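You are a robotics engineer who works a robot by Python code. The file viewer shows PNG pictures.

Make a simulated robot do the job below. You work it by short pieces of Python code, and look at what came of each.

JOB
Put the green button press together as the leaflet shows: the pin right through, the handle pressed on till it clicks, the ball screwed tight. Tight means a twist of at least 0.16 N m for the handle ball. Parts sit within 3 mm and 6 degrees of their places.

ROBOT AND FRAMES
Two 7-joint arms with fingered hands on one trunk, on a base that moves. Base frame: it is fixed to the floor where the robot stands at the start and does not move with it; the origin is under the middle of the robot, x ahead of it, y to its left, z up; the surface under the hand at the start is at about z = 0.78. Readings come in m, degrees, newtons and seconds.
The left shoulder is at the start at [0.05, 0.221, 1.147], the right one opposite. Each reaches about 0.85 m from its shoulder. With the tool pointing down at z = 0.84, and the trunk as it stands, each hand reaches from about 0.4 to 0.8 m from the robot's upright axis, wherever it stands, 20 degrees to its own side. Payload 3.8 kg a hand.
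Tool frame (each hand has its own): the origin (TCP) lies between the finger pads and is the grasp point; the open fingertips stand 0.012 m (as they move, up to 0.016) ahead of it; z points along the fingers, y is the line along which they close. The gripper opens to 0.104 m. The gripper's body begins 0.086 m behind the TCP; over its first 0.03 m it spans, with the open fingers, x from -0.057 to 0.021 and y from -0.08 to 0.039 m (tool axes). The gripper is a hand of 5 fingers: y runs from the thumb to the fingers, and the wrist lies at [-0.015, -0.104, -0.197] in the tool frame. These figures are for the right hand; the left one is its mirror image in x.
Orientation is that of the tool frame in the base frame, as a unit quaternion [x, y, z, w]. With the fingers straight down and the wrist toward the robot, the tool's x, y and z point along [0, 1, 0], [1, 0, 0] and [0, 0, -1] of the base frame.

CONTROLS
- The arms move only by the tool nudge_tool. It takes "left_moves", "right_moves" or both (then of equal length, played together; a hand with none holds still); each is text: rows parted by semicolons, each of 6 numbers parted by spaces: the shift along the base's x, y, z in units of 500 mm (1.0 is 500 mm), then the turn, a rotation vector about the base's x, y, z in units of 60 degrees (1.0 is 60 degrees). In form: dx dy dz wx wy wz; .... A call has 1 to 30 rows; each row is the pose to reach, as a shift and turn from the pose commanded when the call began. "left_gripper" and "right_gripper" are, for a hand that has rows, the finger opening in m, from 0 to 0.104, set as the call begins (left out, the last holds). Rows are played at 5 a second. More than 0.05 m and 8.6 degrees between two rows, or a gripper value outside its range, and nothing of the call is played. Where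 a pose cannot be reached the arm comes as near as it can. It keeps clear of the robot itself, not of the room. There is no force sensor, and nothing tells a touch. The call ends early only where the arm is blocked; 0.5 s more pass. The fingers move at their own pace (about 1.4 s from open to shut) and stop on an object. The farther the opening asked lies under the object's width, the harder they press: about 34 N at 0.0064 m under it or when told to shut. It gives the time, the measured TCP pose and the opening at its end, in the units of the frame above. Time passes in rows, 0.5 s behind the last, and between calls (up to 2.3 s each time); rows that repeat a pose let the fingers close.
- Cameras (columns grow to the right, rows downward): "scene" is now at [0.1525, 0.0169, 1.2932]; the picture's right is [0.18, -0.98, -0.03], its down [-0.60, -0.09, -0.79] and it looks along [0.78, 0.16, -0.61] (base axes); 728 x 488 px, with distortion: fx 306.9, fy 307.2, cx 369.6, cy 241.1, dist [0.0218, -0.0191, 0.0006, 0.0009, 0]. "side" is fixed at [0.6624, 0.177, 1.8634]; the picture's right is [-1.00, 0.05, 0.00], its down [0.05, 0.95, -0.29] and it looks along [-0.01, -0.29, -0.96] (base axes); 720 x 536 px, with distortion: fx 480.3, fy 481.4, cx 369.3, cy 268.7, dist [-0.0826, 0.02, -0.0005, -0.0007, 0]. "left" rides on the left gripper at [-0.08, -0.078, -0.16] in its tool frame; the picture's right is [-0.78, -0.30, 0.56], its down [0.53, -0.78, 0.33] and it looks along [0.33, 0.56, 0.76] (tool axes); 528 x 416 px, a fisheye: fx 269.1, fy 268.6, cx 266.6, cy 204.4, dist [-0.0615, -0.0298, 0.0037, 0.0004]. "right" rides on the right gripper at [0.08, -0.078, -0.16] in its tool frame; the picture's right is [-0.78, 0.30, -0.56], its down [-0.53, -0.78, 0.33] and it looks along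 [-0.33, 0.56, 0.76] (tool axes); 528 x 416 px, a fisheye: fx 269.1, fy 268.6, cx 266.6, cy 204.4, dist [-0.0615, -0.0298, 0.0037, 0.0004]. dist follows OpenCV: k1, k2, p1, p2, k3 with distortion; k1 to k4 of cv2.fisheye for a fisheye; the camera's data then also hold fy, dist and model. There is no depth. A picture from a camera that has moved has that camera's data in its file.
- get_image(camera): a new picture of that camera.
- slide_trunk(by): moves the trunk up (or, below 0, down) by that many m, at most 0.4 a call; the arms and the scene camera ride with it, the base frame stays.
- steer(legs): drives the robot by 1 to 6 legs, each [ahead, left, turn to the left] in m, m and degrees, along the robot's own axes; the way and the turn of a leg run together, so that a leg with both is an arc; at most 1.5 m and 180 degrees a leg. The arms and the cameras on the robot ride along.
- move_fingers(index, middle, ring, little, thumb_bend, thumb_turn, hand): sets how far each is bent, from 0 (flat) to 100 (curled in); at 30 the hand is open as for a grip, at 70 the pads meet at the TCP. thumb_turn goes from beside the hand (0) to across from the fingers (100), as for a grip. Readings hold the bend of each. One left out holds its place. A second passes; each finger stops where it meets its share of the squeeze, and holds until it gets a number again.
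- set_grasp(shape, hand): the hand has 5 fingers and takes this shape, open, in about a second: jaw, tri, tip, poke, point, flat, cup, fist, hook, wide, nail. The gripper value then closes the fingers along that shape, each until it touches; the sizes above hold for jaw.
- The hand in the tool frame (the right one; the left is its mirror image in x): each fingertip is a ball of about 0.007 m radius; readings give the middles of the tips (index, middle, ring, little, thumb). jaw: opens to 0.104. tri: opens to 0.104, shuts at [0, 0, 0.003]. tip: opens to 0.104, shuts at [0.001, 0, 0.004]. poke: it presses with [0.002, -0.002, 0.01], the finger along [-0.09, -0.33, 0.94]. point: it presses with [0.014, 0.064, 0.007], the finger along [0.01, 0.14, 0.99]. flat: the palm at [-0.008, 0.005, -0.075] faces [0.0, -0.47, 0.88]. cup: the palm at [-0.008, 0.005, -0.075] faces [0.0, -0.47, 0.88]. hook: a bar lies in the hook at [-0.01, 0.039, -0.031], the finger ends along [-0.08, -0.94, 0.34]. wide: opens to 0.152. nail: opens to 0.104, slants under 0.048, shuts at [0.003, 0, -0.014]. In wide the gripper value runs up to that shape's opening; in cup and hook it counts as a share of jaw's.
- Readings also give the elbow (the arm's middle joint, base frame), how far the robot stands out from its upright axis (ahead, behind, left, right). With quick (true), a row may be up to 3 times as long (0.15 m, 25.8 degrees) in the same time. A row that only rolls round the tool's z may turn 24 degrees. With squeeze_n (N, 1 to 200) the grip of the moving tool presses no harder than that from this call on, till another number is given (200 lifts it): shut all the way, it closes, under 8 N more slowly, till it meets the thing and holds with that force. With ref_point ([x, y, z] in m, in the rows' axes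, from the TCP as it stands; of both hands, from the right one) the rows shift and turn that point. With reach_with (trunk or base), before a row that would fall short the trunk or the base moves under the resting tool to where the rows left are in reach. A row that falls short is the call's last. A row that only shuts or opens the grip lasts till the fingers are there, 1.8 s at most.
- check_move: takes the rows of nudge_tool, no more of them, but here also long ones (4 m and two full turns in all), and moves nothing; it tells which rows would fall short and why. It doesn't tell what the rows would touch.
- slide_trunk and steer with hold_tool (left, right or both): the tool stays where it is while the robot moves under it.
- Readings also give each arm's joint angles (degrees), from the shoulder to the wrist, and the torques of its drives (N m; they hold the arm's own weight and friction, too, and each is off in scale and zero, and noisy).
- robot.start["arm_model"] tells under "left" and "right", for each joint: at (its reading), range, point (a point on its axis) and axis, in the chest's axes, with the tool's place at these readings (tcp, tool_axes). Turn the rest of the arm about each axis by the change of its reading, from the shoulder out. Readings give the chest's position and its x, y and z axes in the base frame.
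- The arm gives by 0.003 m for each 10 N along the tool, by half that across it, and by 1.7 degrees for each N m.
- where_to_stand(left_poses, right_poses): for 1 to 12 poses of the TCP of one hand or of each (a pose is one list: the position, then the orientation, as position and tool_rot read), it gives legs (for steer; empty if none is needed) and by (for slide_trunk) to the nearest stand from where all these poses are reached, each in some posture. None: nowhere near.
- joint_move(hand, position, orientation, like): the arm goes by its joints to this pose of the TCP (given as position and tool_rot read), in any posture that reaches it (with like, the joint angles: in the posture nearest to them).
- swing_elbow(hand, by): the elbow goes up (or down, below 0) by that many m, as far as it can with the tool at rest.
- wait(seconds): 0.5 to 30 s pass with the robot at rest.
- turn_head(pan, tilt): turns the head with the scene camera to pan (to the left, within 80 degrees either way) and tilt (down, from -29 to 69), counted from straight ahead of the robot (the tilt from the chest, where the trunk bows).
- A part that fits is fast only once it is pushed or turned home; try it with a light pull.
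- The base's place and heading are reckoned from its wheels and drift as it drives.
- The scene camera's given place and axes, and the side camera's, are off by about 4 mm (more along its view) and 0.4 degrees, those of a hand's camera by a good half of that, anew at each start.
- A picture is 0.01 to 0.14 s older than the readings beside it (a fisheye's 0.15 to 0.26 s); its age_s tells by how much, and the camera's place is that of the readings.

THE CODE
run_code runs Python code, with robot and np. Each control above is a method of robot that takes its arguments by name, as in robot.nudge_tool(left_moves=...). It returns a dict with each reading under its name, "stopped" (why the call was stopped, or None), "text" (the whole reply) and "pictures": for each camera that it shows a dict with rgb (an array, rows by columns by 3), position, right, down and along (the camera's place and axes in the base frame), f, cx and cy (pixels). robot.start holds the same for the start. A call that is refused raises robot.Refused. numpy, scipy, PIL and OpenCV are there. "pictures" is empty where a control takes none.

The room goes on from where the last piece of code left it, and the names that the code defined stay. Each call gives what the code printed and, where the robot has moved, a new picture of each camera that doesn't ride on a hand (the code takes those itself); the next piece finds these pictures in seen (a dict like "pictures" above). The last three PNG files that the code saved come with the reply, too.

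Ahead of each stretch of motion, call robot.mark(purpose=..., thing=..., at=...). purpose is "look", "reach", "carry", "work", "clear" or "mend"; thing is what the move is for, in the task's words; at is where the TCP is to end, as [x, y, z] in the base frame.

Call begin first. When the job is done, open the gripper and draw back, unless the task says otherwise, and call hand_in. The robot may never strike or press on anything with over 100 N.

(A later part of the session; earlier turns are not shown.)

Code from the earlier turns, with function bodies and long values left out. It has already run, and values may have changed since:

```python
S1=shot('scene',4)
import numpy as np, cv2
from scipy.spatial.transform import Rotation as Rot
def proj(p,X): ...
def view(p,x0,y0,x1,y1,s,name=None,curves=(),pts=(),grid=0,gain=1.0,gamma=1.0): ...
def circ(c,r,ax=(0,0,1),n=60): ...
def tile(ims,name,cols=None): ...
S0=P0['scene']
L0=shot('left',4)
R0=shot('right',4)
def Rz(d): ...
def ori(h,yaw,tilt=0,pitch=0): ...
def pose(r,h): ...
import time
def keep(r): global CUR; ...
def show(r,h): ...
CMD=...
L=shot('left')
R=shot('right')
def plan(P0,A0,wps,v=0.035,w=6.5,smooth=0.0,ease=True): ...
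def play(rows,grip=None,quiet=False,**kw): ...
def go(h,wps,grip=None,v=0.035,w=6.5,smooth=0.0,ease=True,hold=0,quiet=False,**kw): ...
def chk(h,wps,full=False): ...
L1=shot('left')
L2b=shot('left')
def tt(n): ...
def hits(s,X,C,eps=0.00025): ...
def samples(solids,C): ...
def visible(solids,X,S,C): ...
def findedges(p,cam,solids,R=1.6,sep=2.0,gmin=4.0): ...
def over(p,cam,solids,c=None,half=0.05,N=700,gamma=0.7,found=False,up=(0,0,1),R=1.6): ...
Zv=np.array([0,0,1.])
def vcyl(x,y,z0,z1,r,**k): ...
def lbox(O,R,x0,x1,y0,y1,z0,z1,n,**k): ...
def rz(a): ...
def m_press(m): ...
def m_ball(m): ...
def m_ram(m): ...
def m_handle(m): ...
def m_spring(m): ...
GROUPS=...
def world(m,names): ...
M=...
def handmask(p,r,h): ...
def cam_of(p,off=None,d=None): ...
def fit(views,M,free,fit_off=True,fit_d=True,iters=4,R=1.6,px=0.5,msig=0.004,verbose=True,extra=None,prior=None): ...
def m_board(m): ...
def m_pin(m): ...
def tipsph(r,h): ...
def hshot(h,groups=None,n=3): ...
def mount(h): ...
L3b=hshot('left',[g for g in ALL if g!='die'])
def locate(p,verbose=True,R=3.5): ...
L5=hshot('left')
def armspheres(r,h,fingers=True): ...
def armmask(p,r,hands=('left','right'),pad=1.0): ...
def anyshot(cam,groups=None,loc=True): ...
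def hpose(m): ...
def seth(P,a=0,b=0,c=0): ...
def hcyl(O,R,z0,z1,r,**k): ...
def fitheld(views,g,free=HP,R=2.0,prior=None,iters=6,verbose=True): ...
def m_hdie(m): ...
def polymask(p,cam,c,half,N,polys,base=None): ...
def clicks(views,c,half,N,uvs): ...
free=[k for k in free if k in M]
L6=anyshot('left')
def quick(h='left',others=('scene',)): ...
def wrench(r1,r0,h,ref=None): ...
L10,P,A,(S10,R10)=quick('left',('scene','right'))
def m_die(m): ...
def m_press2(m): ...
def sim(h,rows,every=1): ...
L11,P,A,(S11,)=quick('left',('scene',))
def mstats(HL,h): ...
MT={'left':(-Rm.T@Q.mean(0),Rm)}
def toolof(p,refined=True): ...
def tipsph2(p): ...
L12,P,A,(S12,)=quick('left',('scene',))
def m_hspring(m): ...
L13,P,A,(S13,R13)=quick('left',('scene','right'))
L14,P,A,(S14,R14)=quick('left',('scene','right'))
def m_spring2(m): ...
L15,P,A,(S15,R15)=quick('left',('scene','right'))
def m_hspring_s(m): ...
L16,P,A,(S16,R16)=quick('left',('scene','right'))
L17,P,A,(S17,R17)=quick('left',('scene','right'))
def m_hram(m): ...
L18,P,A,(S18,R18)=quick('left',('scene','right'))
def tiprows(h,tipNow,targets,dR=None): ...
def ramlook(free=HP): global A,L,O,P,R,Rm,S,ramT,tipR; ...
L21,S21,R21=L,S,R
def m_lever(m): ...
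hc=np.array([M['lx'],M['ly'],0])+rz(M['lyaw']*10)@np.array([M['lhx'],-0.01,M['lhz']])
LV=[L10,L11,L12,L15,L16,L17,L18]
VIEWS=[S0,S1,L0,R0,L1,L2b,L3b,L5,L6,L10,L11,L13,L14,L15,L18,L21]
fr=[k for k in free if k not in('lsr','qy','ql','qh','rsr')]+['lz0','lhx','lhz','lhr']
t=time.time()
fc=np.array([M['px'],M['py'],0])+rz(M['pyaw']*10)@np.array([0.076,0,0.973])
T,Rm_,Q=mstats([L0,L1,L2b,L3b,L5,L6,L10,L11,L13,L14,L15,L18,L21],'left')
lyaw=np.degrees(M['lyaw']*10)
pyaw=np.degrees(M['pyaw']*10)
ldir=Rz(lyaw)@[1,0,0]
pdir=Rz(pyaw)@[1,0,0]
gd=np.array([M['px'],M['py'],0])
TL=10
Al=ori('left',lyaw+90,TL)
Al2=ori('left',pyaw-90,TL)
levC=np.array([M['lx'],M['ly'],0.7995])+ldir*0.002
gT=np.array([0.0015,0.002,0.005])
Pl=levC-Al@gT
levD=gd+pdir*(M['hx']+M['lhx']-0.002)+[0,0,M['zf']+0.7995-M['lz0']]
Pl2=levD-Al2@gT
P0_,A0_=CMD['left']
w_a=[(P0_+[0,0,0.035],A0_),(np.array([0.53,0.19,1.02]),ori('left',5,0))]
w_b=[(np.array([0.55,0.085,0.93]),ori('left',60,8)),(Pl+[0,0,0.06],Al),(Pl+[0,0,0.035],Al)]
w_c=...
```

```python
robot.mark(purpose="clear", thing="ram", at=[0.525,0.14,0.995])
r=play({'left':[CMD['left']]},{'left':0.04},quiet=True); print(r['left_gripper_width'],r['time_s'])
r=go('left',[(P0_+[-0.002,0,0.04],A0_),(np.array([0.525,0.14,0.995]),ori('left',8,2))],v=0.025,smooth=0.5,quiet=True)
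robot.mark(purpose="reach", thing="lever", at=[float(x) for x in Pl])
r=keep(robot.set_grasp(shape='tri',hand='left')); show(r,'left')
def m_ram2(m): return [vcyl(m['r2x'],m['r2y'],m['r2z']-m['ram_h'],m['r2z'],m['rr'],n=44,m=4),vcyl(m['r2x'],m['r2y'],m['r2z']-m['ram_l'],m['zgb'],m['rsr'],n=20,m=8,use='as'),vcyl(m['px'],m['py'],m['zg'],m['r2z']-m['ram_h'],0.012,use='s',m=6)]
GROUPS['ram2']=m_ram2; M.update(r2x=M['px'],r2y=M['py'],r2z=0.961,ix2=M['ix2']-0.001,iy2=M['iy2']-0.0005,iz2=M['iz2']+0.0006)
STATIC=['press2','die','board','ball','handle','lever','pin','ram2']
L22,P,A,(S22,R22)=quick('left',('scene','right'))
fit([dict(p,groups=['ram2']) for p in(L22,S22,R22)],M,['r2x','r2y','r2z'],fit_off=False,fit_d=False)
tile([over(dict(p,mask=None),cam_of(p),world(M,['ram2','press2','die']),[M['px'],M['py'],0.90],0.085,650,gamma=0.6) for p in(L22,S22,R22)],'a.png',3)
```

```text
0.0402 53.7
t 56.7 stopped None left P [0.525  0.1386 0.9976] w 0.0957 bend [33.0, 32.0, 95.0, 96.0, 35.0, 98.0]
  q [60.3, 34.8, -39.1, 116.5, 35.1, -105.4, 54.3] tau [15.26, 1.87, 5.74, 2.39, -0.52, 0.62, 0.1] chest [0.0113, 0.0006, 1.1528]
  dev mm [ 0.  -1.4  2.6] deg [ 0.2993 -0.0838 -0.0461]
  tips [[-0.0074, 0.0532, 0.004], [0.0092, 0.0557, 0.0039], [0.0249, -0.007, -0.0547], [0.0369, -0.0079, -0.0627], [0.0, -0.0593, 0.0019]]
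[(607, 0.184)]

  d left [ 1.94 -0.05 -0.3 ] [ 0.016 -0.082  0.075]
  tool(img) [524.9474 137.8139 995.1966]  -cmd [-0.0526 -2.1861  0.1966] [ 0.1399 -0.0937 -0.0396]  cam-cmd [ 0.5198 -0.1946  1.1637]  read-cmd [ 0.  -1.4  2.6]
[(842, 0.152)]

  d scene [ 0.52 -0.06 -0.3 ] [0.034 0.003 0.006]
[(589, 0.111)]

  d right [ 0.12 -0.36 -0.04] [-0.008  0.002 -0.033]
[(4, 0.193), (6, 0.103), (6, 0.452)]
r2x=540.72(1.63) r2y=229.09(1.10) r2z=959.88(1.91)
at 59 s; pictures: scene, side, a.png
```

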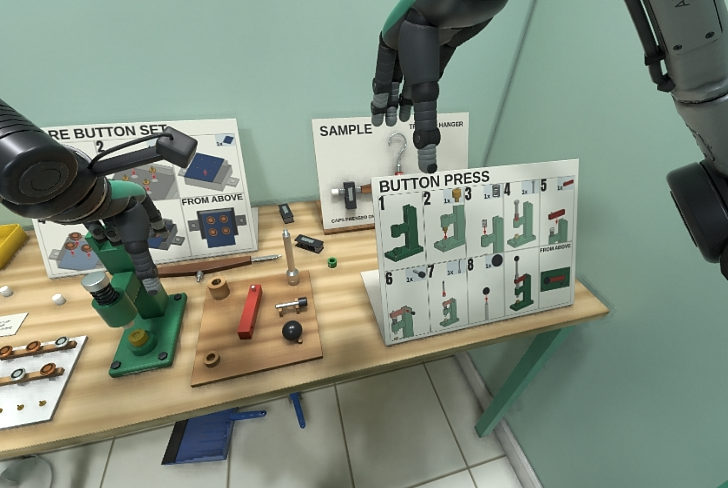

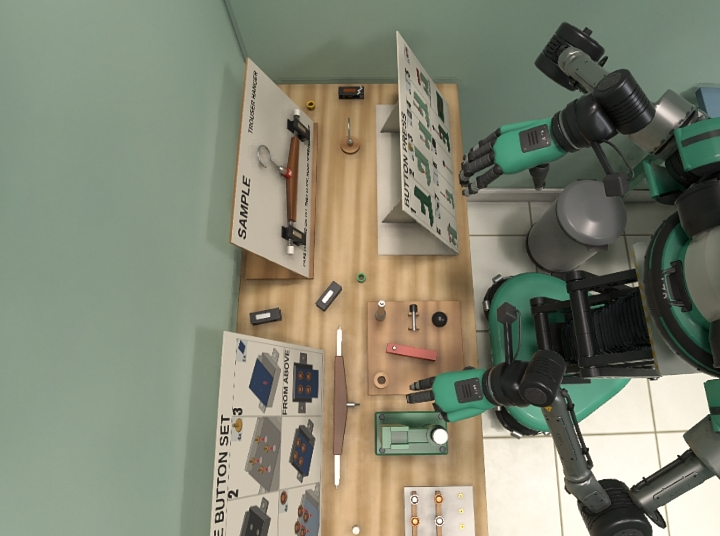

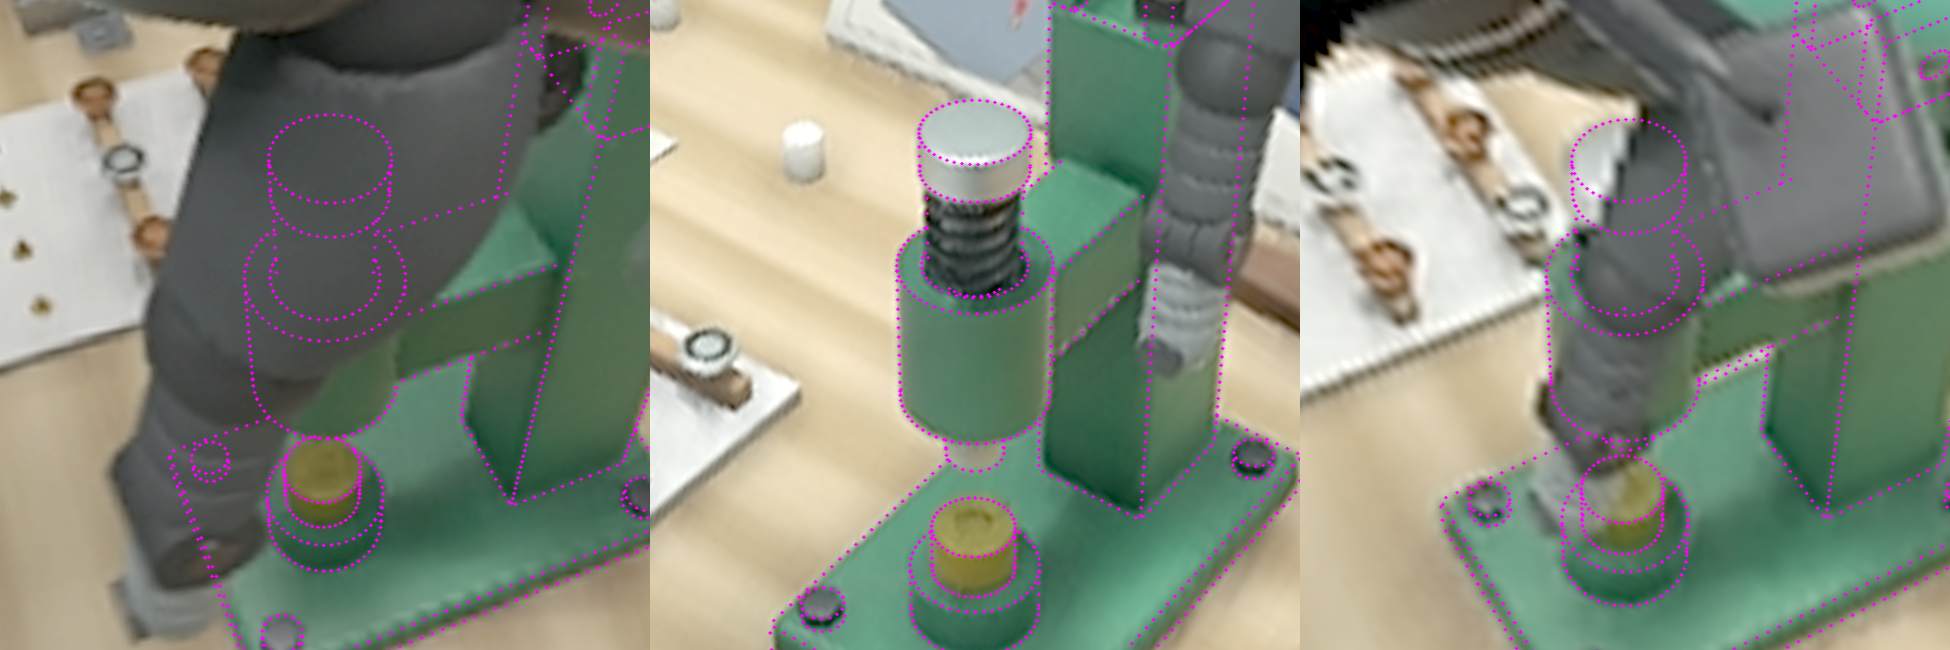

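```python
M.update(r2x=M['px'],r2y=M['py'],r2z=0.9612)
gT=np.array([0.001,0.002,0.005]); Pl=levC-Al@gT
wps=[(np.array([0.545,0.085,0.905]),ori('left',30,6)),(Pl+[0,0.004,0.065],ori('left',68,TL)),(Pl+[0,0,0.035],Al)]
chk('left',wps)
r=go('left',wps,grip=0.04,v=0.025,w=6,smooth=0.5)
L23,P,A,(S23,)=quick('left',('scene',))
print('lever point in tool',A.T@(levC-P)*1000, 'lever dir in tool',A.T@ldir)
view(L23,0,0,528,416,2.5,'a.png')
```

```text
every row is in reach
t 64.6 stopped None left P [0.5657 0.0518 0.8394] w 0.0405 bend [55.0, 55.0, 95.0, 96.0, 54.0, 100.0]
  q [71.1, 8.4, -73.0, 75.0, 27.4, -114.7, 133.0] tau [17.74, -1.58, 5.48, 2.5, -0.66, -0.32, 0.08] chest [0.0115, 0.0005, 1.1526]
  dev mm [-0.0792 -0.0948 -0.1977] deg [ 0.1212  0.1717 -0.1024]
  tips [[-0.0091, 0.0276, 0.0034], [0.0092, 0.0272, 0.0041], [0.0249, -0.007, -0.0547], [0.0369, -0.0079, -0.0627], [0.0002, -0.0286, 0.0028]]
[(613, 0.389)]

  d left [ 1.28  0.47 -1.07] [-0.143 -0.198  0.086]
  tool(img) [566.9436  49.5159 839.2607]  -cmd [ 1.1644 -2.3789 -0.337 ] [ 0.0539 -0.0528 -0.1212]  cam-cmd [-0.4559 -0.8469 -0.3117]  read-cmd [-0.0792 -0.0948 -0.1977]
[(557, 0.17)]

  d scene [ 0.15 -0.21  0.18] [ 0.037 -0.02   0.059]
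lever point in tool [ 8.6963  4.01   38.8441] lever dir in tool [-0.9847  0.0021  0.1743]
at 65 s; pictures: scene, side, a.png
```

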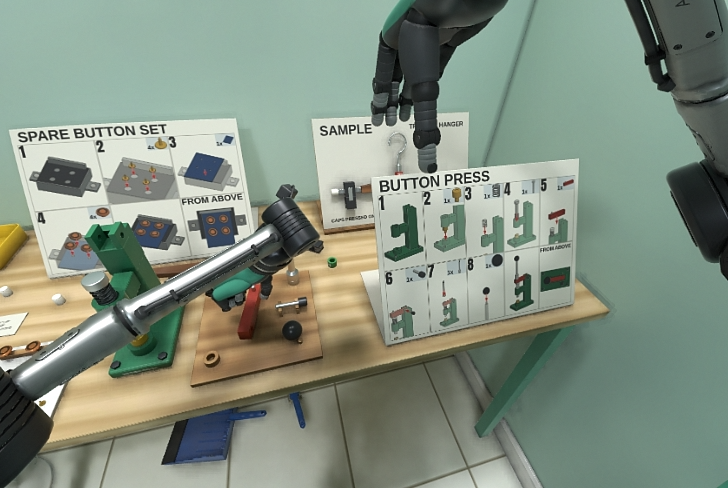

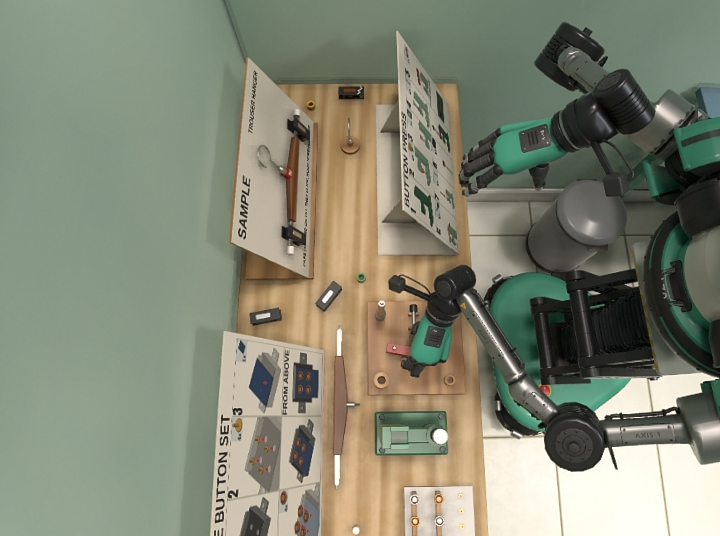

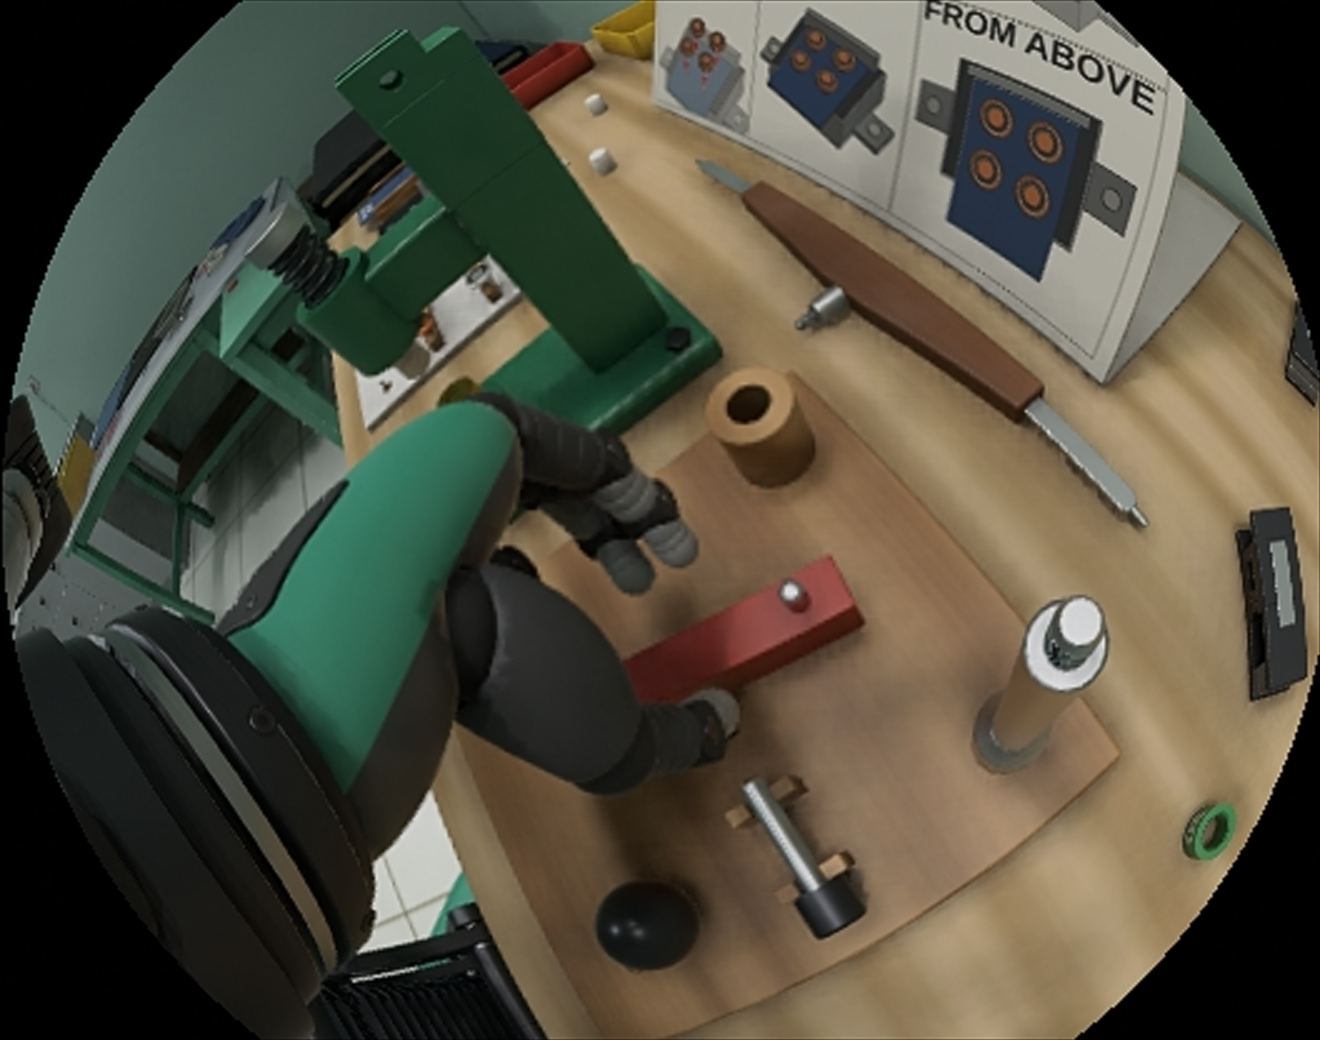

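```python
W=world(M,STATIC); cam=cam_of(L23)
print(cam['position'])
pinO=np.array([M['qx'],M['qy'],M['qz']])
tile([over(L23,cam,W,[.59,.228,.91],0.1,600,gamma=0.5),over(L23,cam,W,pinO+[0,.014,0],0.04,600,gamma=0.7,up=(1,0,0)),over(L23,cam,W,[.628,-.033,.87],0.04,600,gamma=0.7),over(L23,cam,W,[.595,.047,.80],0.04,600,gamma=0.7),over(L23,cam,W,fc,0.03,600,gamma=0.5),over(L23,cam,W,[M['ax'],M['ay'],M['az']],0.04,600,gamma=0.5)],'a.png',3)
```

```text
[ 0.5995 -0.0387  1.0113]
at 65 s; pictures: a.png
```

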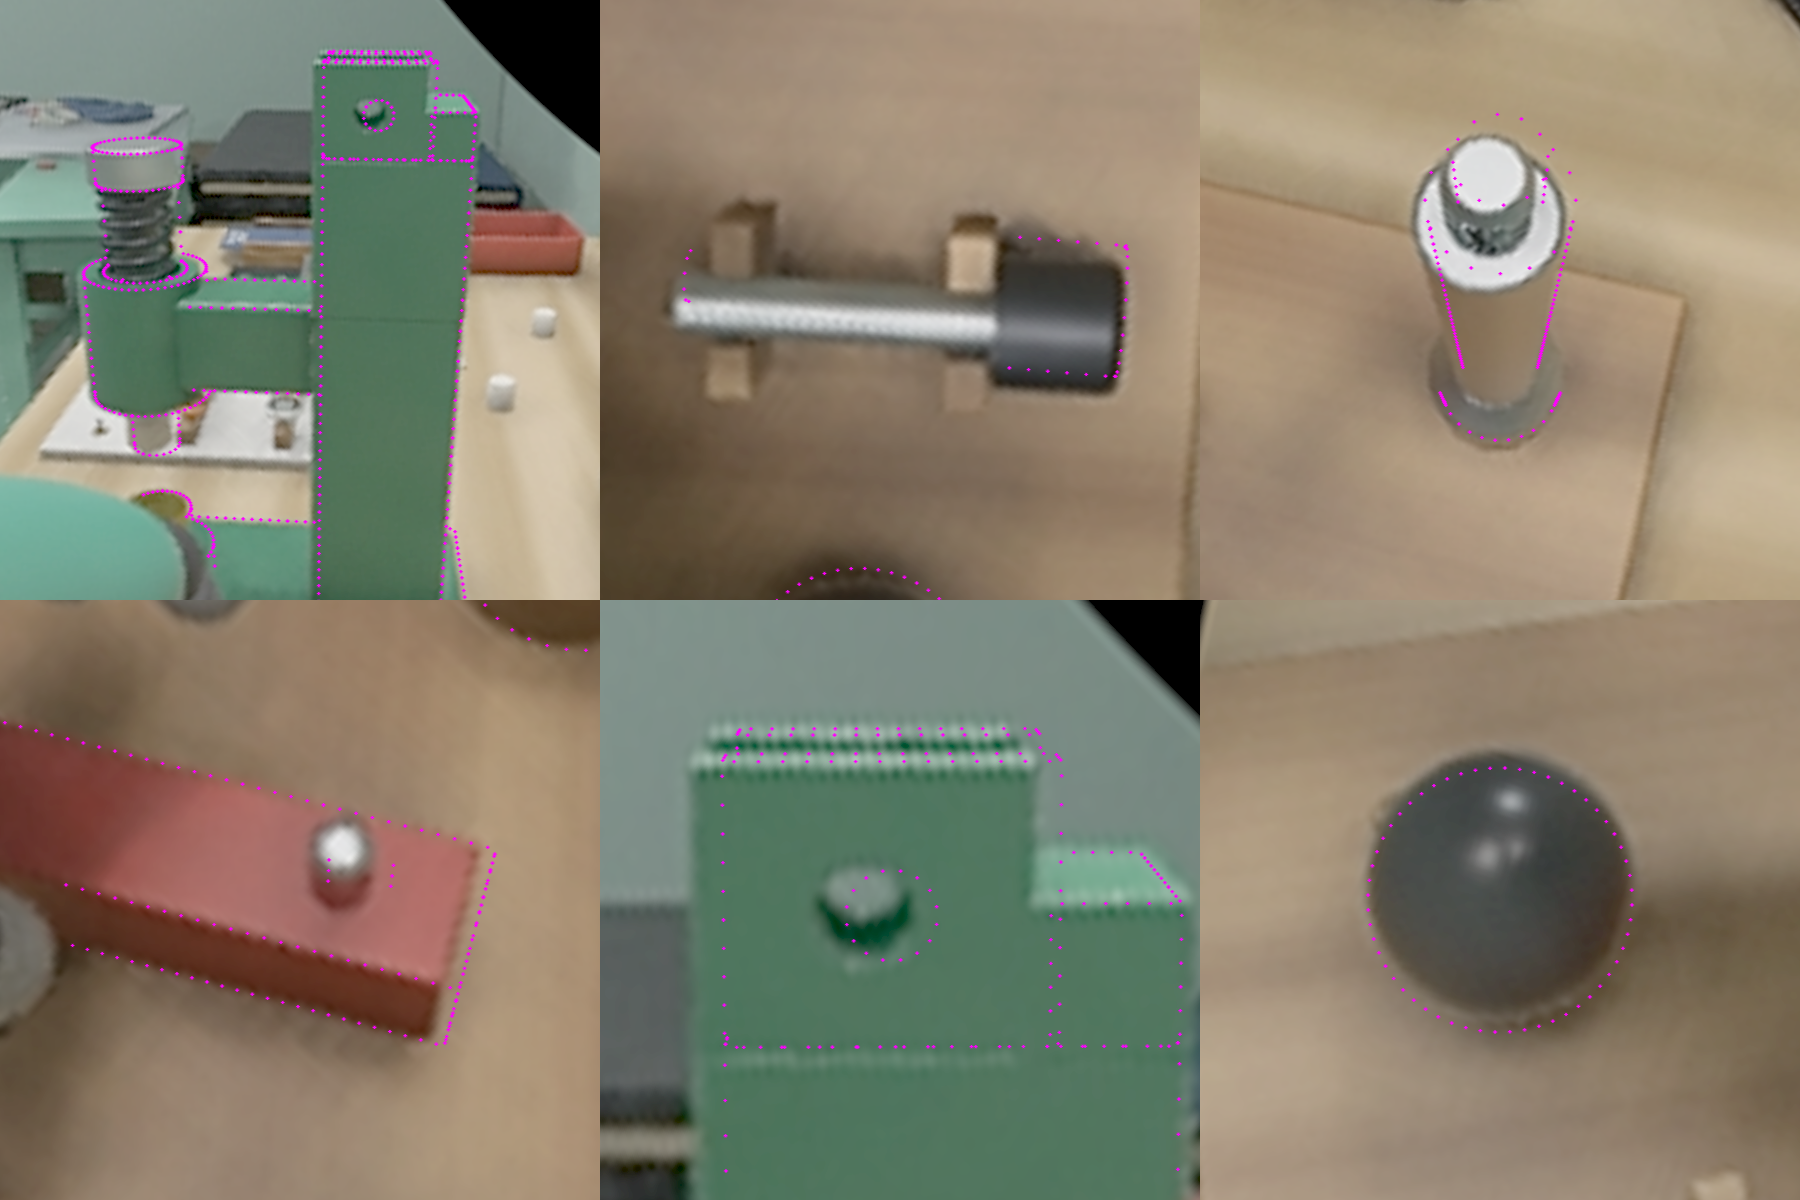

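```python
def score(p):
    cam=cam_of(p); idx,E,n,w,_,U=findedges(p,cam,world(M,p['groups']),1.4)
    res=((U[idx]-E)*n).sum(1); return float((w**2/(1+(res/0.35)**2)).sum())
def locate(p,verbose=True,R=3.0):
    best=None
    for s in([0,0,0],[3,0,0],[-3,0,0],[0,3,0],[0,-3,0],[2.5,2.5,0],[-2.5,-2.5,0],[2.5,-2.5,0],[-2.5,2.5,0]):
        p['d']=np.r_[np.array(s)*1e-3,0,0,0]
        fit([p],M,[],fit_off=False,iters=5,R=R,verbose=False); sc=score(p)
        if best is None or sc>best[0]: best=(sc,p['d'].copy())
    p['d']=best[1]
    fit([p],M,[],fit_off=False,iters=4,R=1.6,verbose=verbose)
    P,A=toolof(p); Pr,Ar_=pose(p['state'],p['cam'])
    if verbose: print('  tool(img)',P*1000,' -cmd',(P-p['cmd'][0])*1000,np.degrees(Rot.from_matrix(A@p['cmd'][1].T).as_rotvec()),' read-cmd',(Pr-p['cmd'][0])*1000)
    return P,A
t=time.time(); P,A=locate(L23); print(time.time()-t)
cam=cam_of(L23); print('lever point in tool',A.T@(levC-P)*1000)
tile([over(L23,cam,W,[.59,.228,.91],0.1,600,gamma=0.5),over(L23,cam,W,pinO+[0,.014,0],0.04,600,gamma=0.7,up=(1,0,0)),over(L23,cam,W,[.628,-.033,.87],0.04,600,gamma=0.7),over(L23,cam,W,[.595,.047,.80],0.04,600,gamma=0.7),over(L23,cam,W,fc,0.03,600,gamma=0.5),over(L23,cam,W,[M['ax'],M['ay'],M['az']],0.04,600,gamma=0.5)],'a.png',3)
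```

```text
[(792, 0.25)]

  d left [ 4.21 -0.77 -1.33] [-0.128  0.022  0.047]
  tool(img) [569.3864  49.0888 839.0613]  -cmd [ 3.6071 -2.8059 -0.5364] [ 0.179   0.1204 -0.0547]  read-cmd [-0.0792 -0.0948 -0.1977]
4.318572759628296
lever point in tool [10.9649  3.8229 38.26  ]
at 65 s; pictures: a.png
```

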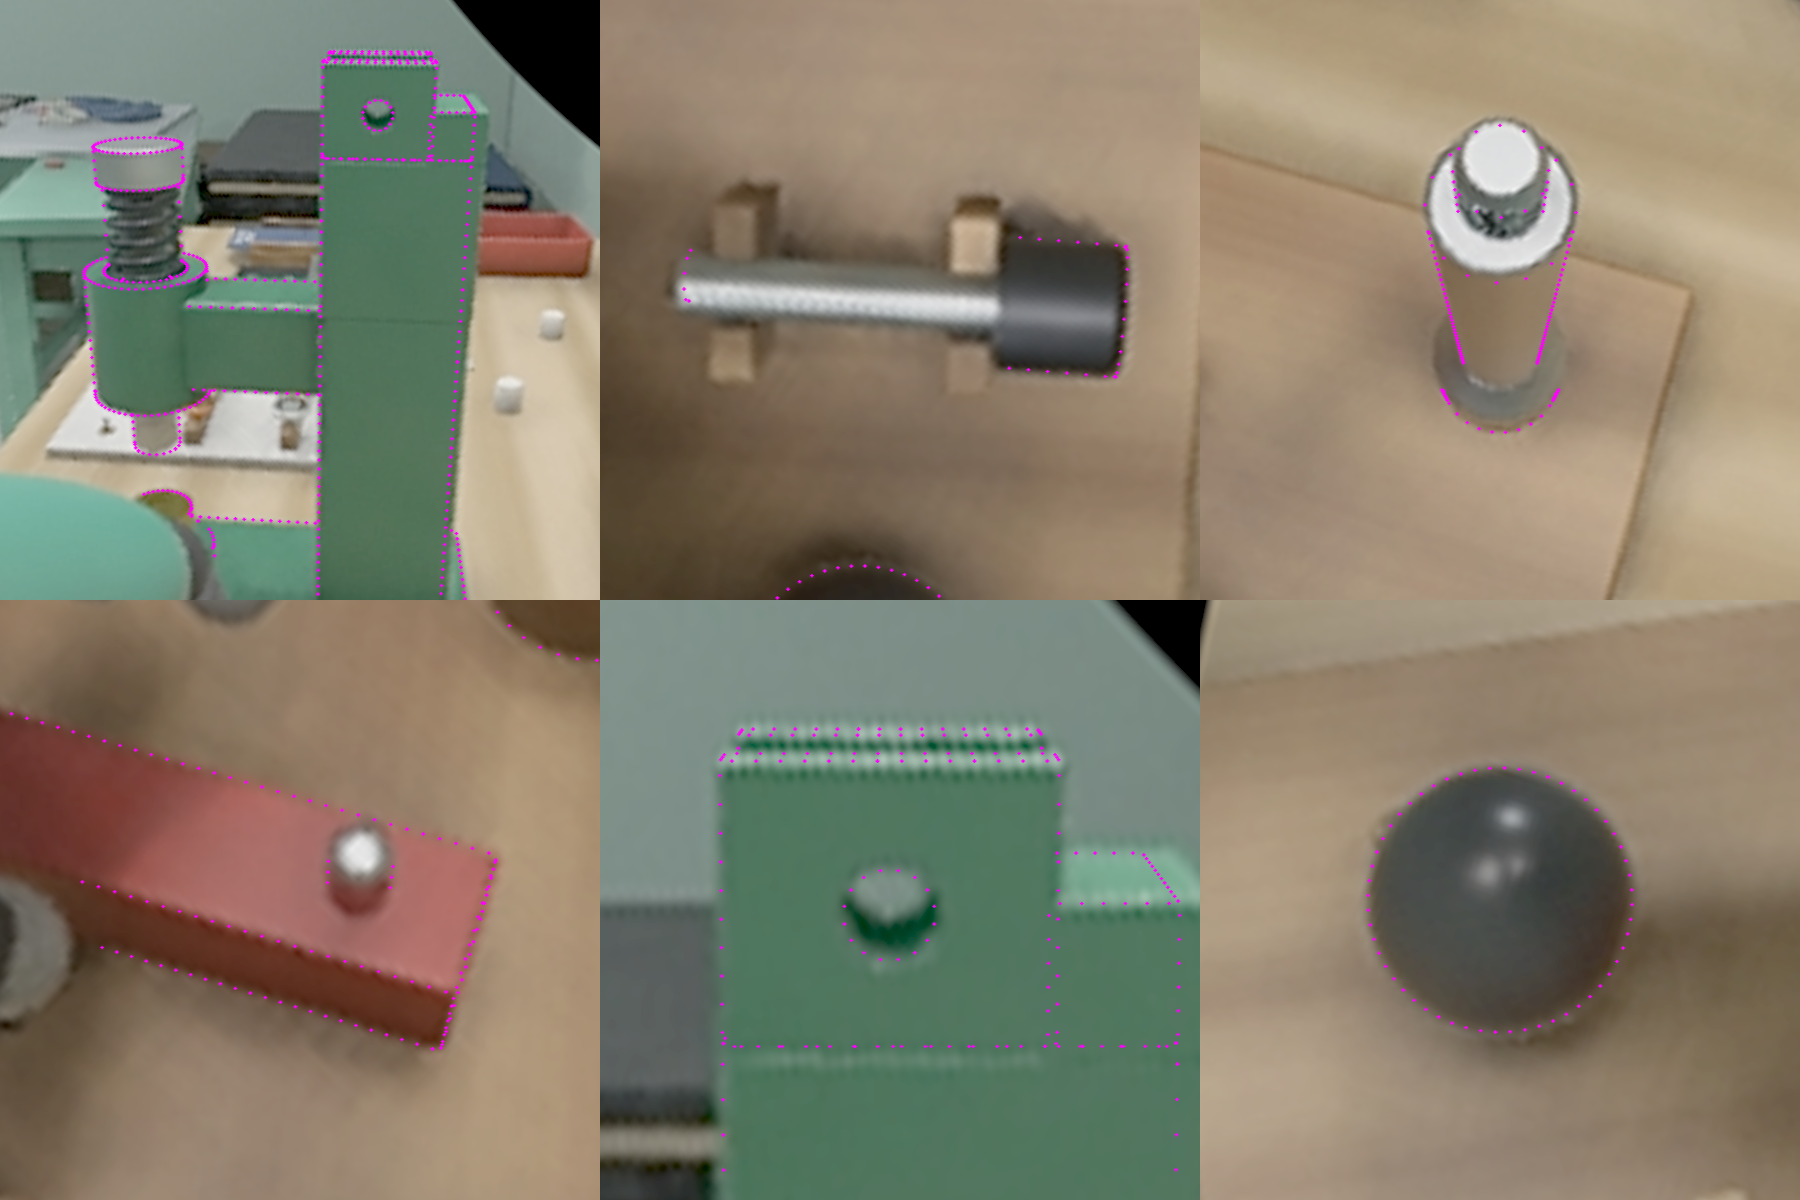

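```python
def m_pin(m):
    O=np.array([m['qx'],m['qy'],m['qz']]); a=rz(m['qyaw']*10)@np.array([0,1,m['qp']*10])
    return [dict(k='cyl',a=O-a*m['qh'],b=O,r=m['qr'],n=28,m=8,use='abs'),dict(k='cyl',a=O,b=O+a*m['ql'],r=0.004,n=10,m=16,use='')][:2]
def m_pin(m):
    O=np.array([m['qx'],m['qy'],m['qz']]); a=rz(m['qyaw']*10)@np.array([0,1,m['qp']*10])
    return [dict(k='cyl',a=O-a*m['qh'],b=O,r=m['qr'],n=28,m=8,use='abs'),dict(k='ring',c=O+a*m['ql'],ax=a,r=0.003,n=4)]
GROUPS['pin']=m_pin
M.update(cx1=0.106,pl1=0.115,qy=M['qy']+0.002,qh=M['qh']+0.002,ql=0.044,hr=0.0045)
VIEWS=[S0,S1,L0,R0,L1,L2b,L3b,L5,L6,L10,L11,L13,L14,L15,L18,L21,L23]
fr=[k for k in fr if k not in('sx','sy','sz','sr','iz','ir','lsz')]+['qy','qh','r2z']
fit(VIEWS,M,fr,iters=6,R=1.6)
T,Rm_,Q=mstats([L0,L1,L2b,L3b,L5,L6,L10,L11,L13,L14,L15,L18,L21,L23],'left'); MT['left']=(-Rm_.T@Q.mean(0),Rm_); print(MT['left'][0]*1000,Q.std(0)*1000)
for p in[L0,L1,L2b,L3b,L5,L6,L10,L11,L13,L14,L15,L18,L21,L23]:
    P,A=toolof(p); print(np.round(p['cmd'][0],3),np.round((P-p['cmd'][0])*1000,1),np.round((P-pose(p['state'],'left')[0])*1000,1))
W=world(M,STATIC); cam=cam_of(L23); pinO=np.array([M['qx'],M['qy'],M['qz']])
tile([over(L23,cam,W,[.59,.228,.91],0.1,600,gamma=0.5),over(L23,cam,W,pinO+[0,.014,0],0.04,600,gamma=0.7,up=(1,0,0)),over(dict(L23,mask=None),cam,tipsph2(L23)+m_lever(M),toolof(L23)[0],0.05,600,gamma=0.6)],'a.png',3)
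```

```text
[(1128, 0.133), (1258, 0.163), (792, 0.183), (974, 0.121), (854, 0.182), (1105, 0.192), (1054, 0.223), (920, 0.142), (948, 0.169), (1069, 0.177), (712, 0.187), (899, 0.23), (904, 0.252), (764, 0.204), (716, 0.187), (808, 0.165), (857, 0.234)]
zt=778.26(0.46) px=538.31(0.23) py=227.49(0.32) pyaw=-4.25(0.14) pl0=-39.86(0.11) pl1=113.51(0.24) plw=44.22(0.09) zp=792.77(0.44) za=811.20(0.44) ra=18.56(0.07) rh=5.94(0.10) zgb=876.12(0.41) zg=920.09(0.40) rg=19.96(0.04) rc=13.62(0.05) zc=916.09(0.41) rb=8.16(0.05) bw=13.59(0.05) zb0=883.20(0.41) zb1=912.56(0.41) cx0=59.04(0.12) cx1=104.21(0.20) cw=18.73(0.04) zf=961.76(0.42) ex1=90.33(0.21) sw=10.75(0.04) ze=988.40(0.43) wx0=88.76(0.22) zw=975.98(0.44) hx=74.74(0.19) hz=974.20(0.44) hr=4.14(0.09) bx0=-28.14(0.12) bx1=100.01(0.24) by=33.85(0.11) zbo=798.05(0.46) rbo=6.17(0.06) zd=785.12(0.46) rx=633.70(0.31) ry=113.16(0.36) rhz=820.04(0.43) rhr=16.90(0.05) ix=483.00(0.29) iy=119.46(0.32) ihr=11.73(0.08) ax=494.83(0.38) ay=-15.46(0.43) az=801.06(0.45) ar=17.51(0.04) rx2=633.87(0.31) ry2=113.05(0.36) rz0=881.50(0.42) rz1=892.94(0.41) rr=13.72(0.05) nx=627.67(0.42) ny=-32.75(0.48) nr0=12.49(0.08) nz1=914.95(0.43) nr1=6.96(0.03) nz2=926.06(0.46) nr2=3.91(0.06) lx=563.76(0.31) ly=54.35(0.36) lyaw=-22.44(0.15) ll=55.04(0.11) lw=9.95(0.03) lz=809.16(0.43) lsx=39.32(0.19) qx=552.83(0.41) qz=803.13(0.47) qyaw=-5.83(0.80) qp=-0.71(0.86) qr=8.65(0.08) lz0=785.54(0.46) lhx=-40.99(0.59) lhz=798.01(0.99) lhr=3.95(0.56) qy=-34.25(0.45) qh=16.57(0.14) r2z=960.88(0.41)
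left [0.1254 0.2747 0.1399] [ 0.047  -0.225  -0.2487]
right [-0.5123  0.7583  0.4196] [ 0.0218  0.0987 -0.1714]
scene [-0.0147  1.0803  6.2513] [ 0.188  -0.132   0.0493]
  d scene [ 0.04 -0.15  0.2 ] [-0.018 -0.014 -0.008]
  d scene [-0.04  0.18 -0.06] [0.022 0.012 0.009]
  d left [ 0.59 -0.09  0.98] [-0.017 -0.096  0.034]
  d right [-0.24  0.35  0.2 ] [ 0.005  0.025 -0.043]
  d left [-0.12  0.04 -0.9 ] [ 0.051  0.105 -0.084]
  d left [-0.34 -1.12 -0.57] [-0.1    0.19  -0.177]
  d left [-2.46  1.35 -1.44] [0.096 0.111 0.032]
  d left [-2.82  2.12 -0.  ] [0.053 0.072 0.046]
  d left [-0.22 -0.57  1.25] [ 0.031  0.031 -0.084]
  d left [1.64 0.65 0.47] [0.022 0.157 0.033]
  d left [-0.02  0.03 -0.34] [ 0.092 -0.125  0.085]
  d left [ 1.08 -0.23  1.13] [ 0.013 -0.177  0.041]
  d left [ 0.35 -0.92  0.82] [-0.02 -0.1  -0.11]
  d left [ 0.23 -1.53  0.23] [-0.069  0.061  0.034]
  d left [-0.52 -0.13  0.19] [ 0.006 -0.16   0.044]
  d left [-0.52  1.47 -0.63] [-0.035 -0.115 -0.024]
  d left [ 3.19 -0.93 -1.11] [-0.111 -0.012  0.068]
[ -80.8166  -78.9586 -159.9183] [1.4785 0.7367 1.0323]
[0.448 0.235 1.132] [-0.2 -0.6  0. ] [-0.2 -0.6  0. ]
[0.455 0.135 0.94 ] [ 0.4 -0.4  1. ] [1.  0.5 1.5]
[0.454 0.136 0.846] [-1.1 -0.4  0.9] [-1.4  1.1  1. ]
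[0.481 0.121 0.809] [-2.5  0.3  0.6] [-2.9  0.8  0.6]
[0.511 0.243 0.842] [-0.9 -0.2 -3. ] [-0.8  1.7 -2.4]
[0.538 0.226 0.84 ] [ 0.  -0.8 -1.5] [-0.1 -0.2 -0.4]
[0.472 0.064 0.837] [ 1.7 -0.3 -0.5] [-0.3 -1.  -0.7]
[0.479 0.031 0.842] [ 0.2 -2.5 -2. ] [-0.7 -0.6 -0.5]
[0.536 0.228 0.962] [ 1.1  0.5 -1.2] [ 1.4 -0.7 -1.7]
[0.533 0.227 0.945] [1.5 0.7 0.3] [ 0.6  0.5 -1.1]
[0.634 0.113 0.924] [ 0.6 -0.6  1.1] [ 0.6 -0.8 -0.7]
[0.536 0.232 1.074] [ 0.5  0.3 -1.3] [0.6 0.4 0.5]
[0.537 0.228 0.957] [-0.4 -0.5  1.4] [-0.6  0.5 -0.2]
[0.566 0.052 0.84 ] [ 3.  -2.1 -0.3] [ 3.1 -2.  -0.1]
at 65 s; pictures: a.png
```

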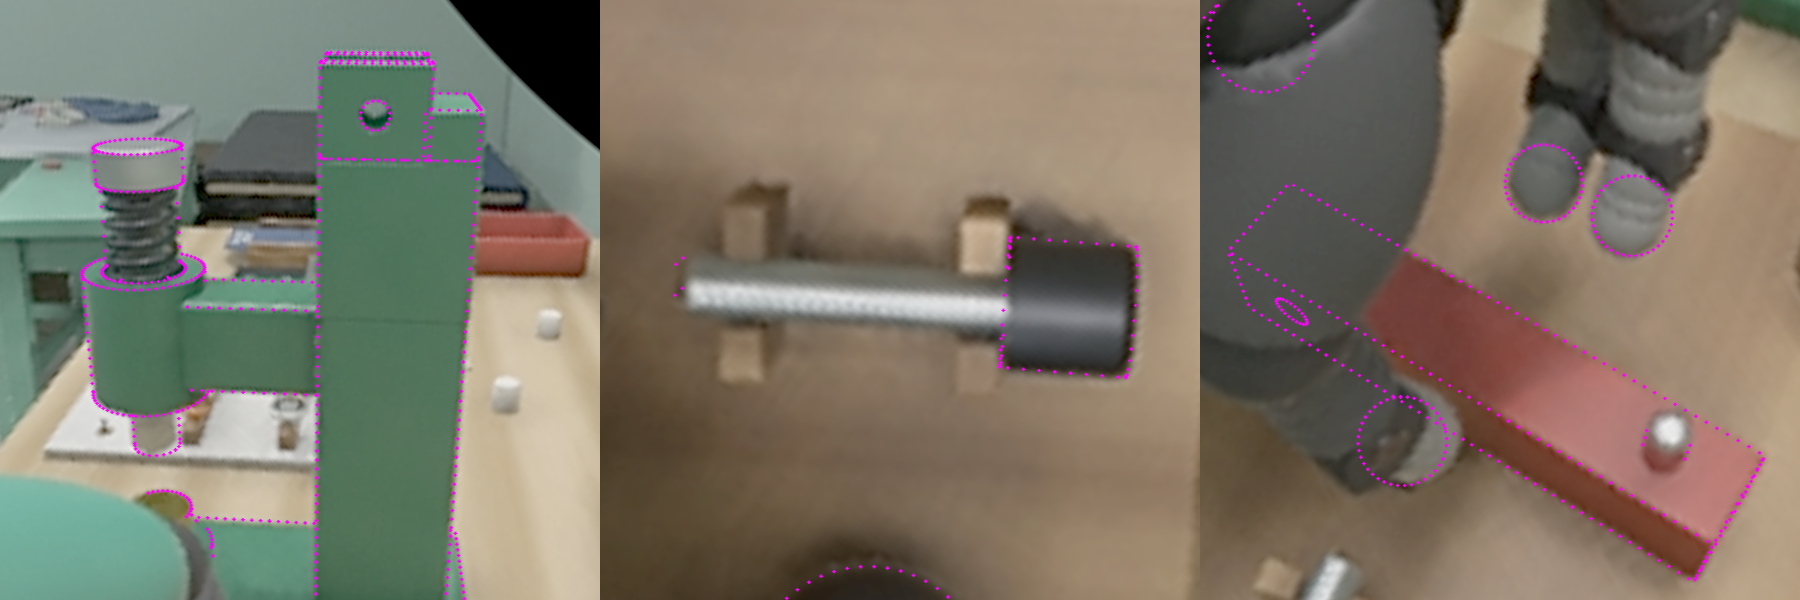

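```python
lyaw=np.degrees(M['lyaw']*10); pyaw=np.degrees(M['pyaw']*10)
ldir=Rz(lyaw)@[1,0,0]; pdir=Rz(pyaw)@[1,0,0]; pside=Rz(pyaw)@[0,1,0]; gd=np.array([M['px'],M['py'],0])
levC=np.array([M['lx'],M['ly'],0.7995])+ldir*0.002
P,A=toolof(L23); d=levC-(P+A@np.array([0.0005,0.0015,0.005])); print(d)
P0_=CMD['left'][0]
r=go('left',[(P0_+d*[1,1,0.35],Al),(P0_+d,Al)],v=0.012,quiet=True); rb=dict(CUR)
STATIC=['press2','die','board','ball','handle','pin','ram2']
r=play({'left':[CMD['left']]},{'left':0.0},squeeze_n=16); wrench(CUR,rb,'left')
L24,P,A,(S24,)=quick('left',('scene',))
print('lever point in tool',A.T@(levC-P)*1000)
tile([over(dict(p,mask=None),cam_of(p),m_lever(M),levC+ldir*0.015,0.06,700,gamma=0.6) for p in(L24,S24)],'a.png',2)
```

```text
[-0.0038  0.0027 -0.0348]
t 67.9 stopped None left P [0.5614 0.0546 0.8042] w 0.0151 bend [64.0, 65.0, 98.0, 99.0, 63.0, 100.0]
  q [67.9, 8.5, -74.2, 73.6, 25.3, -111.5, 134.2] tau [17.97, -1.91, 5.31, 3.39, -0.36, -0.27, 0.07] chest [0.0115, 0.0006, 1.1526]
  dev mm [-0.6234 -0.0291 -0.5649] deg [ 0.1212  0.1717 -0.1024]
  tips [[-0.0091, 0.0138, 0.0039], [0.0088, 0.0137, 0.0036], [0.0249, -0.0068, -0.0596], [0.0357, -0.0083, -0.0661], [0.0007, -0.0163, 0.002]]
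wrench on hand [ 2.0161 -1.1904 -1.8027  0.6007  0.0569  0.2649]  res [ 0.1908  0.0533 -0.2693 -0.      0.0128  0.0053  0.003 ] 
 force only [ 1.1153  1.0329 -0.7026] res [ 0.5021  0.6643  0.1565  0.0848  0.0824  0.0574 -0.0172]
[(800, 0.288)]

  d left [ 3.42 -0.45 -0.06] [-0.03   0.002 -0.095]
  tool(img) [564.024   51.9947 803.3037]  -cmd [ 2.0007 -2.6344 -1.4612] [ 0.175   0.2147 -0.1222]  read-cmd [-0.6234 -0.0291 -0.5649]
[(517, 0.232)]

  d scene [-0.24 -0.61  0.06] [ 0.077 -0.038  0.044]
lever point in tool [-0.5501  2.2321  3.9589]
at 68 s; pictures: scene, side, a.png
```

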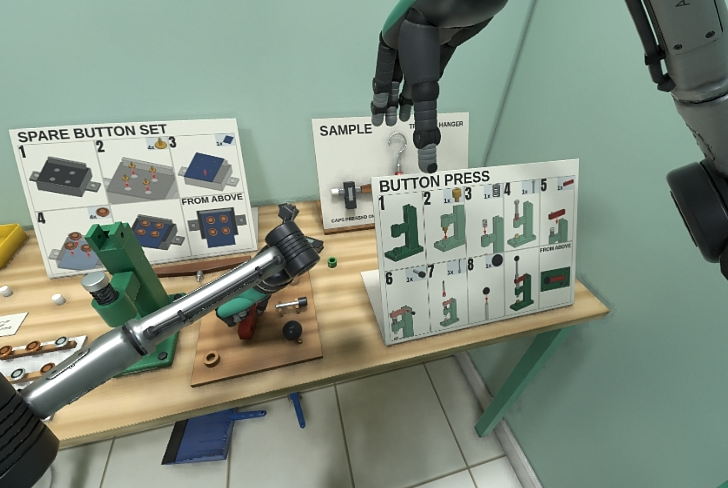

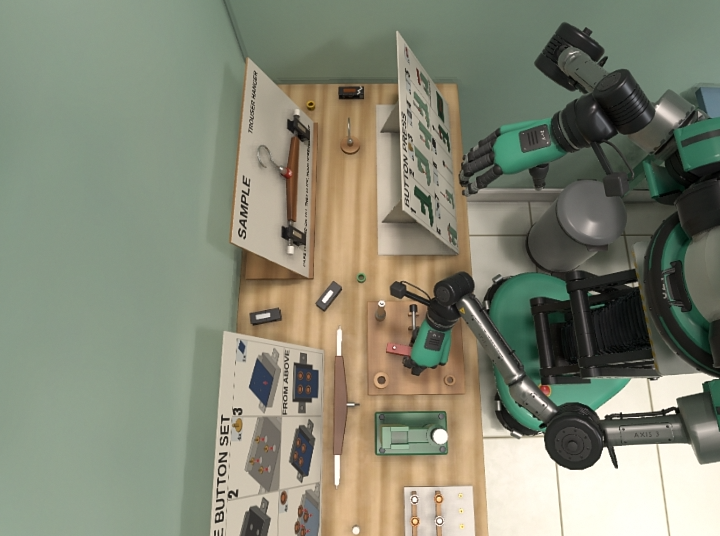

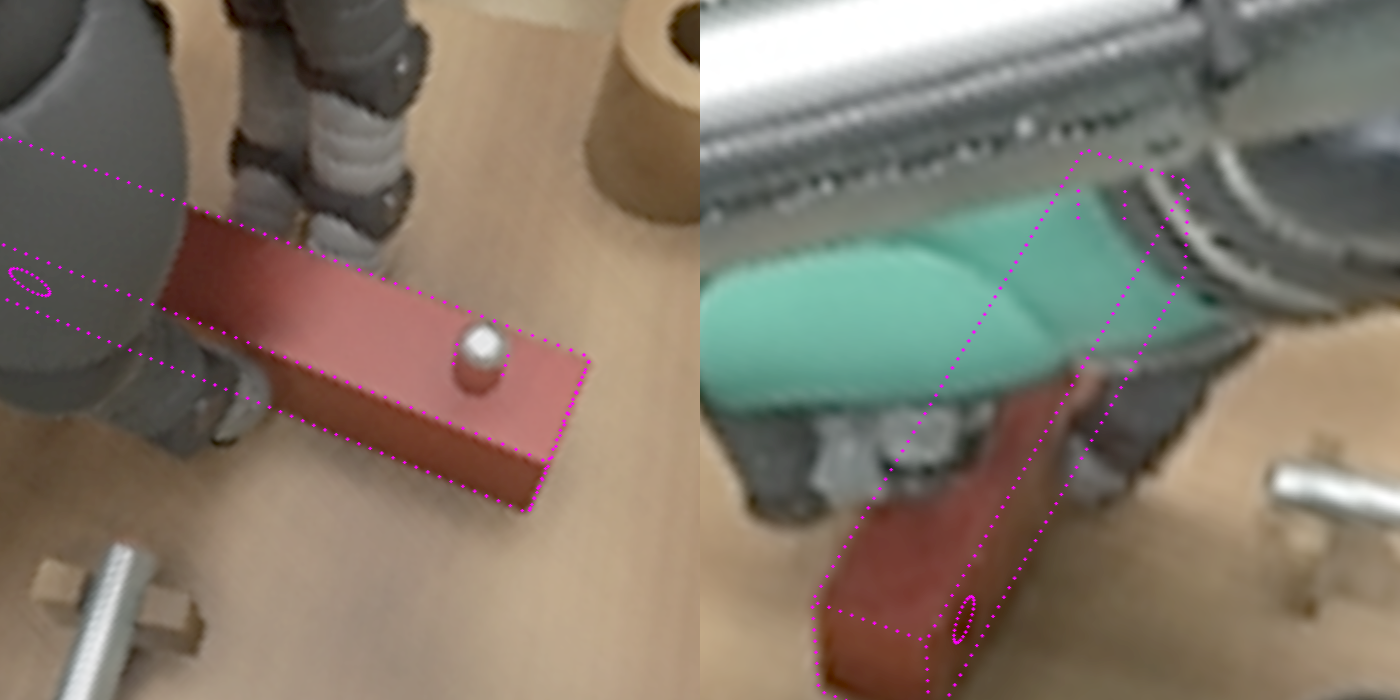

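```python
def m_hlever(m):
    O,R=hpose(m)  # O: middle of the hole; x toward the hole end
    hx=m['ll']+m['lhx']; H=m['lz']-m['lz0']; zb=-(m['lhz']-m['lz0']); c=O+R@np.array([-(m['lsx']-m['lhx']),0,zb+H])
    return [lbox(O,R,hx-2*m['ll'],hx,-m['lw'],m['lw'],zb,zb+H,(60,12,10)),dict(k='cyl',a=c,b=c+R[:,2]*0.009,r=0.004,use='s',m=3,n=8)]+[dict(k='ring',c=O+R[:,1]*s*m['lw'],ax=R[:,1],r=0.0042,n=16) for s in(1,-1)]
GROUPS['hlever']=m_hlever
M['lhz']=M['lz0']+0.012
def sethR(O,Rm):
    z=Rm[:,2]; ax=np.cross(Zv,z); s=np.linalg.norm(ax); rvv=ax/(s+1e-12)*np.arcsin(s); Ry_=Rot.from_rotvec(-rvv).as_matrix()@Rm
    M.update(hx_=O[0],hy_=O[1],hz_=O[2],ha_=rvv[0]/10,hb_=rvv[1]/10,hc_=np.arctan2(Ry_[1,0],Ry_[0,0])/10)
sethR(np.array([M['lx'],M['ly'],M['lhz']])+ldir*M['lhx'],Rz(lyaw+180))
L24['hmask']=polymask(L24,cam_of(L24),levC+ldir*0.015,0.06,700,[[(0,0),(430,0),(400,290),(290,255),(200,205),(175,305),(275,365),(275,440),(0,600)]])
vs=fitheld([L24],'hlever',['hx_','hy_','hc_'],prior=dict(hx_=0.001,hy_=0.001,hc_=0.002))
O,Rm=hpose(M); levT=(A.T@(O-P),A.T@Rm); print(levT)
holeC=gd+pdir*M['hx']+[0,0,M['hz']]
Al2=Rz(pyaw)@levT[1].T; Pl2=holeC-Al2@levT[0]; print(Pl2,np.degrees(Rot.from_matrix(Al2@ori('left',pyaw-90,TL).T).as_rotvec()))
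hov=Pl2+[-0.002,0,0.037]
P0_=CMD['left'][0]
wps=[(P0_+[0,0,0.06],Al),(np.array([0.545,0.10,0.95]),ori('left',42,TL)),(np.array([0.548,0.165,1.035]),ori('left',-22,TL)),(hov+[-0.003,-0.012,0.012],ori('left',-80,TL)),(hov,Al2)]
chk('left',wps+[(Pl2,Al2)])
rows=plan(P0_,Al,[(P0_+[0,0,0.004],Al),(P0_+[0,0,0.016],Al)],v=0.012,ease=False)[-2:]
rows+=plan(*rows[-1],wps,v=0.03,w=7.8,smooth=0.7); print(len(rows))
```

```text
hlever at [524.0648  63.4191 797.5355] tilt x,y, yaw deg [  0.       0.     166.8594] sd {'hx_': np.float64(0.13), 'hy_': np.float64(0.22), 'hc_': np.float64(0.31)}
(array([ 0.0419,  0.0021, -0.0013]), array([[ 0.9856,  0.0014, -0.1694],
       [ 0.0018, -1.    ,  0.0021],
       [-0.1694, -0.0024, -0.9855]]))
[0.5716 0.2281 0.98  ] [-0.1325 -0.2432  0.1045]
every row is in reach
28
at 68 s; pictures: scene, side
```

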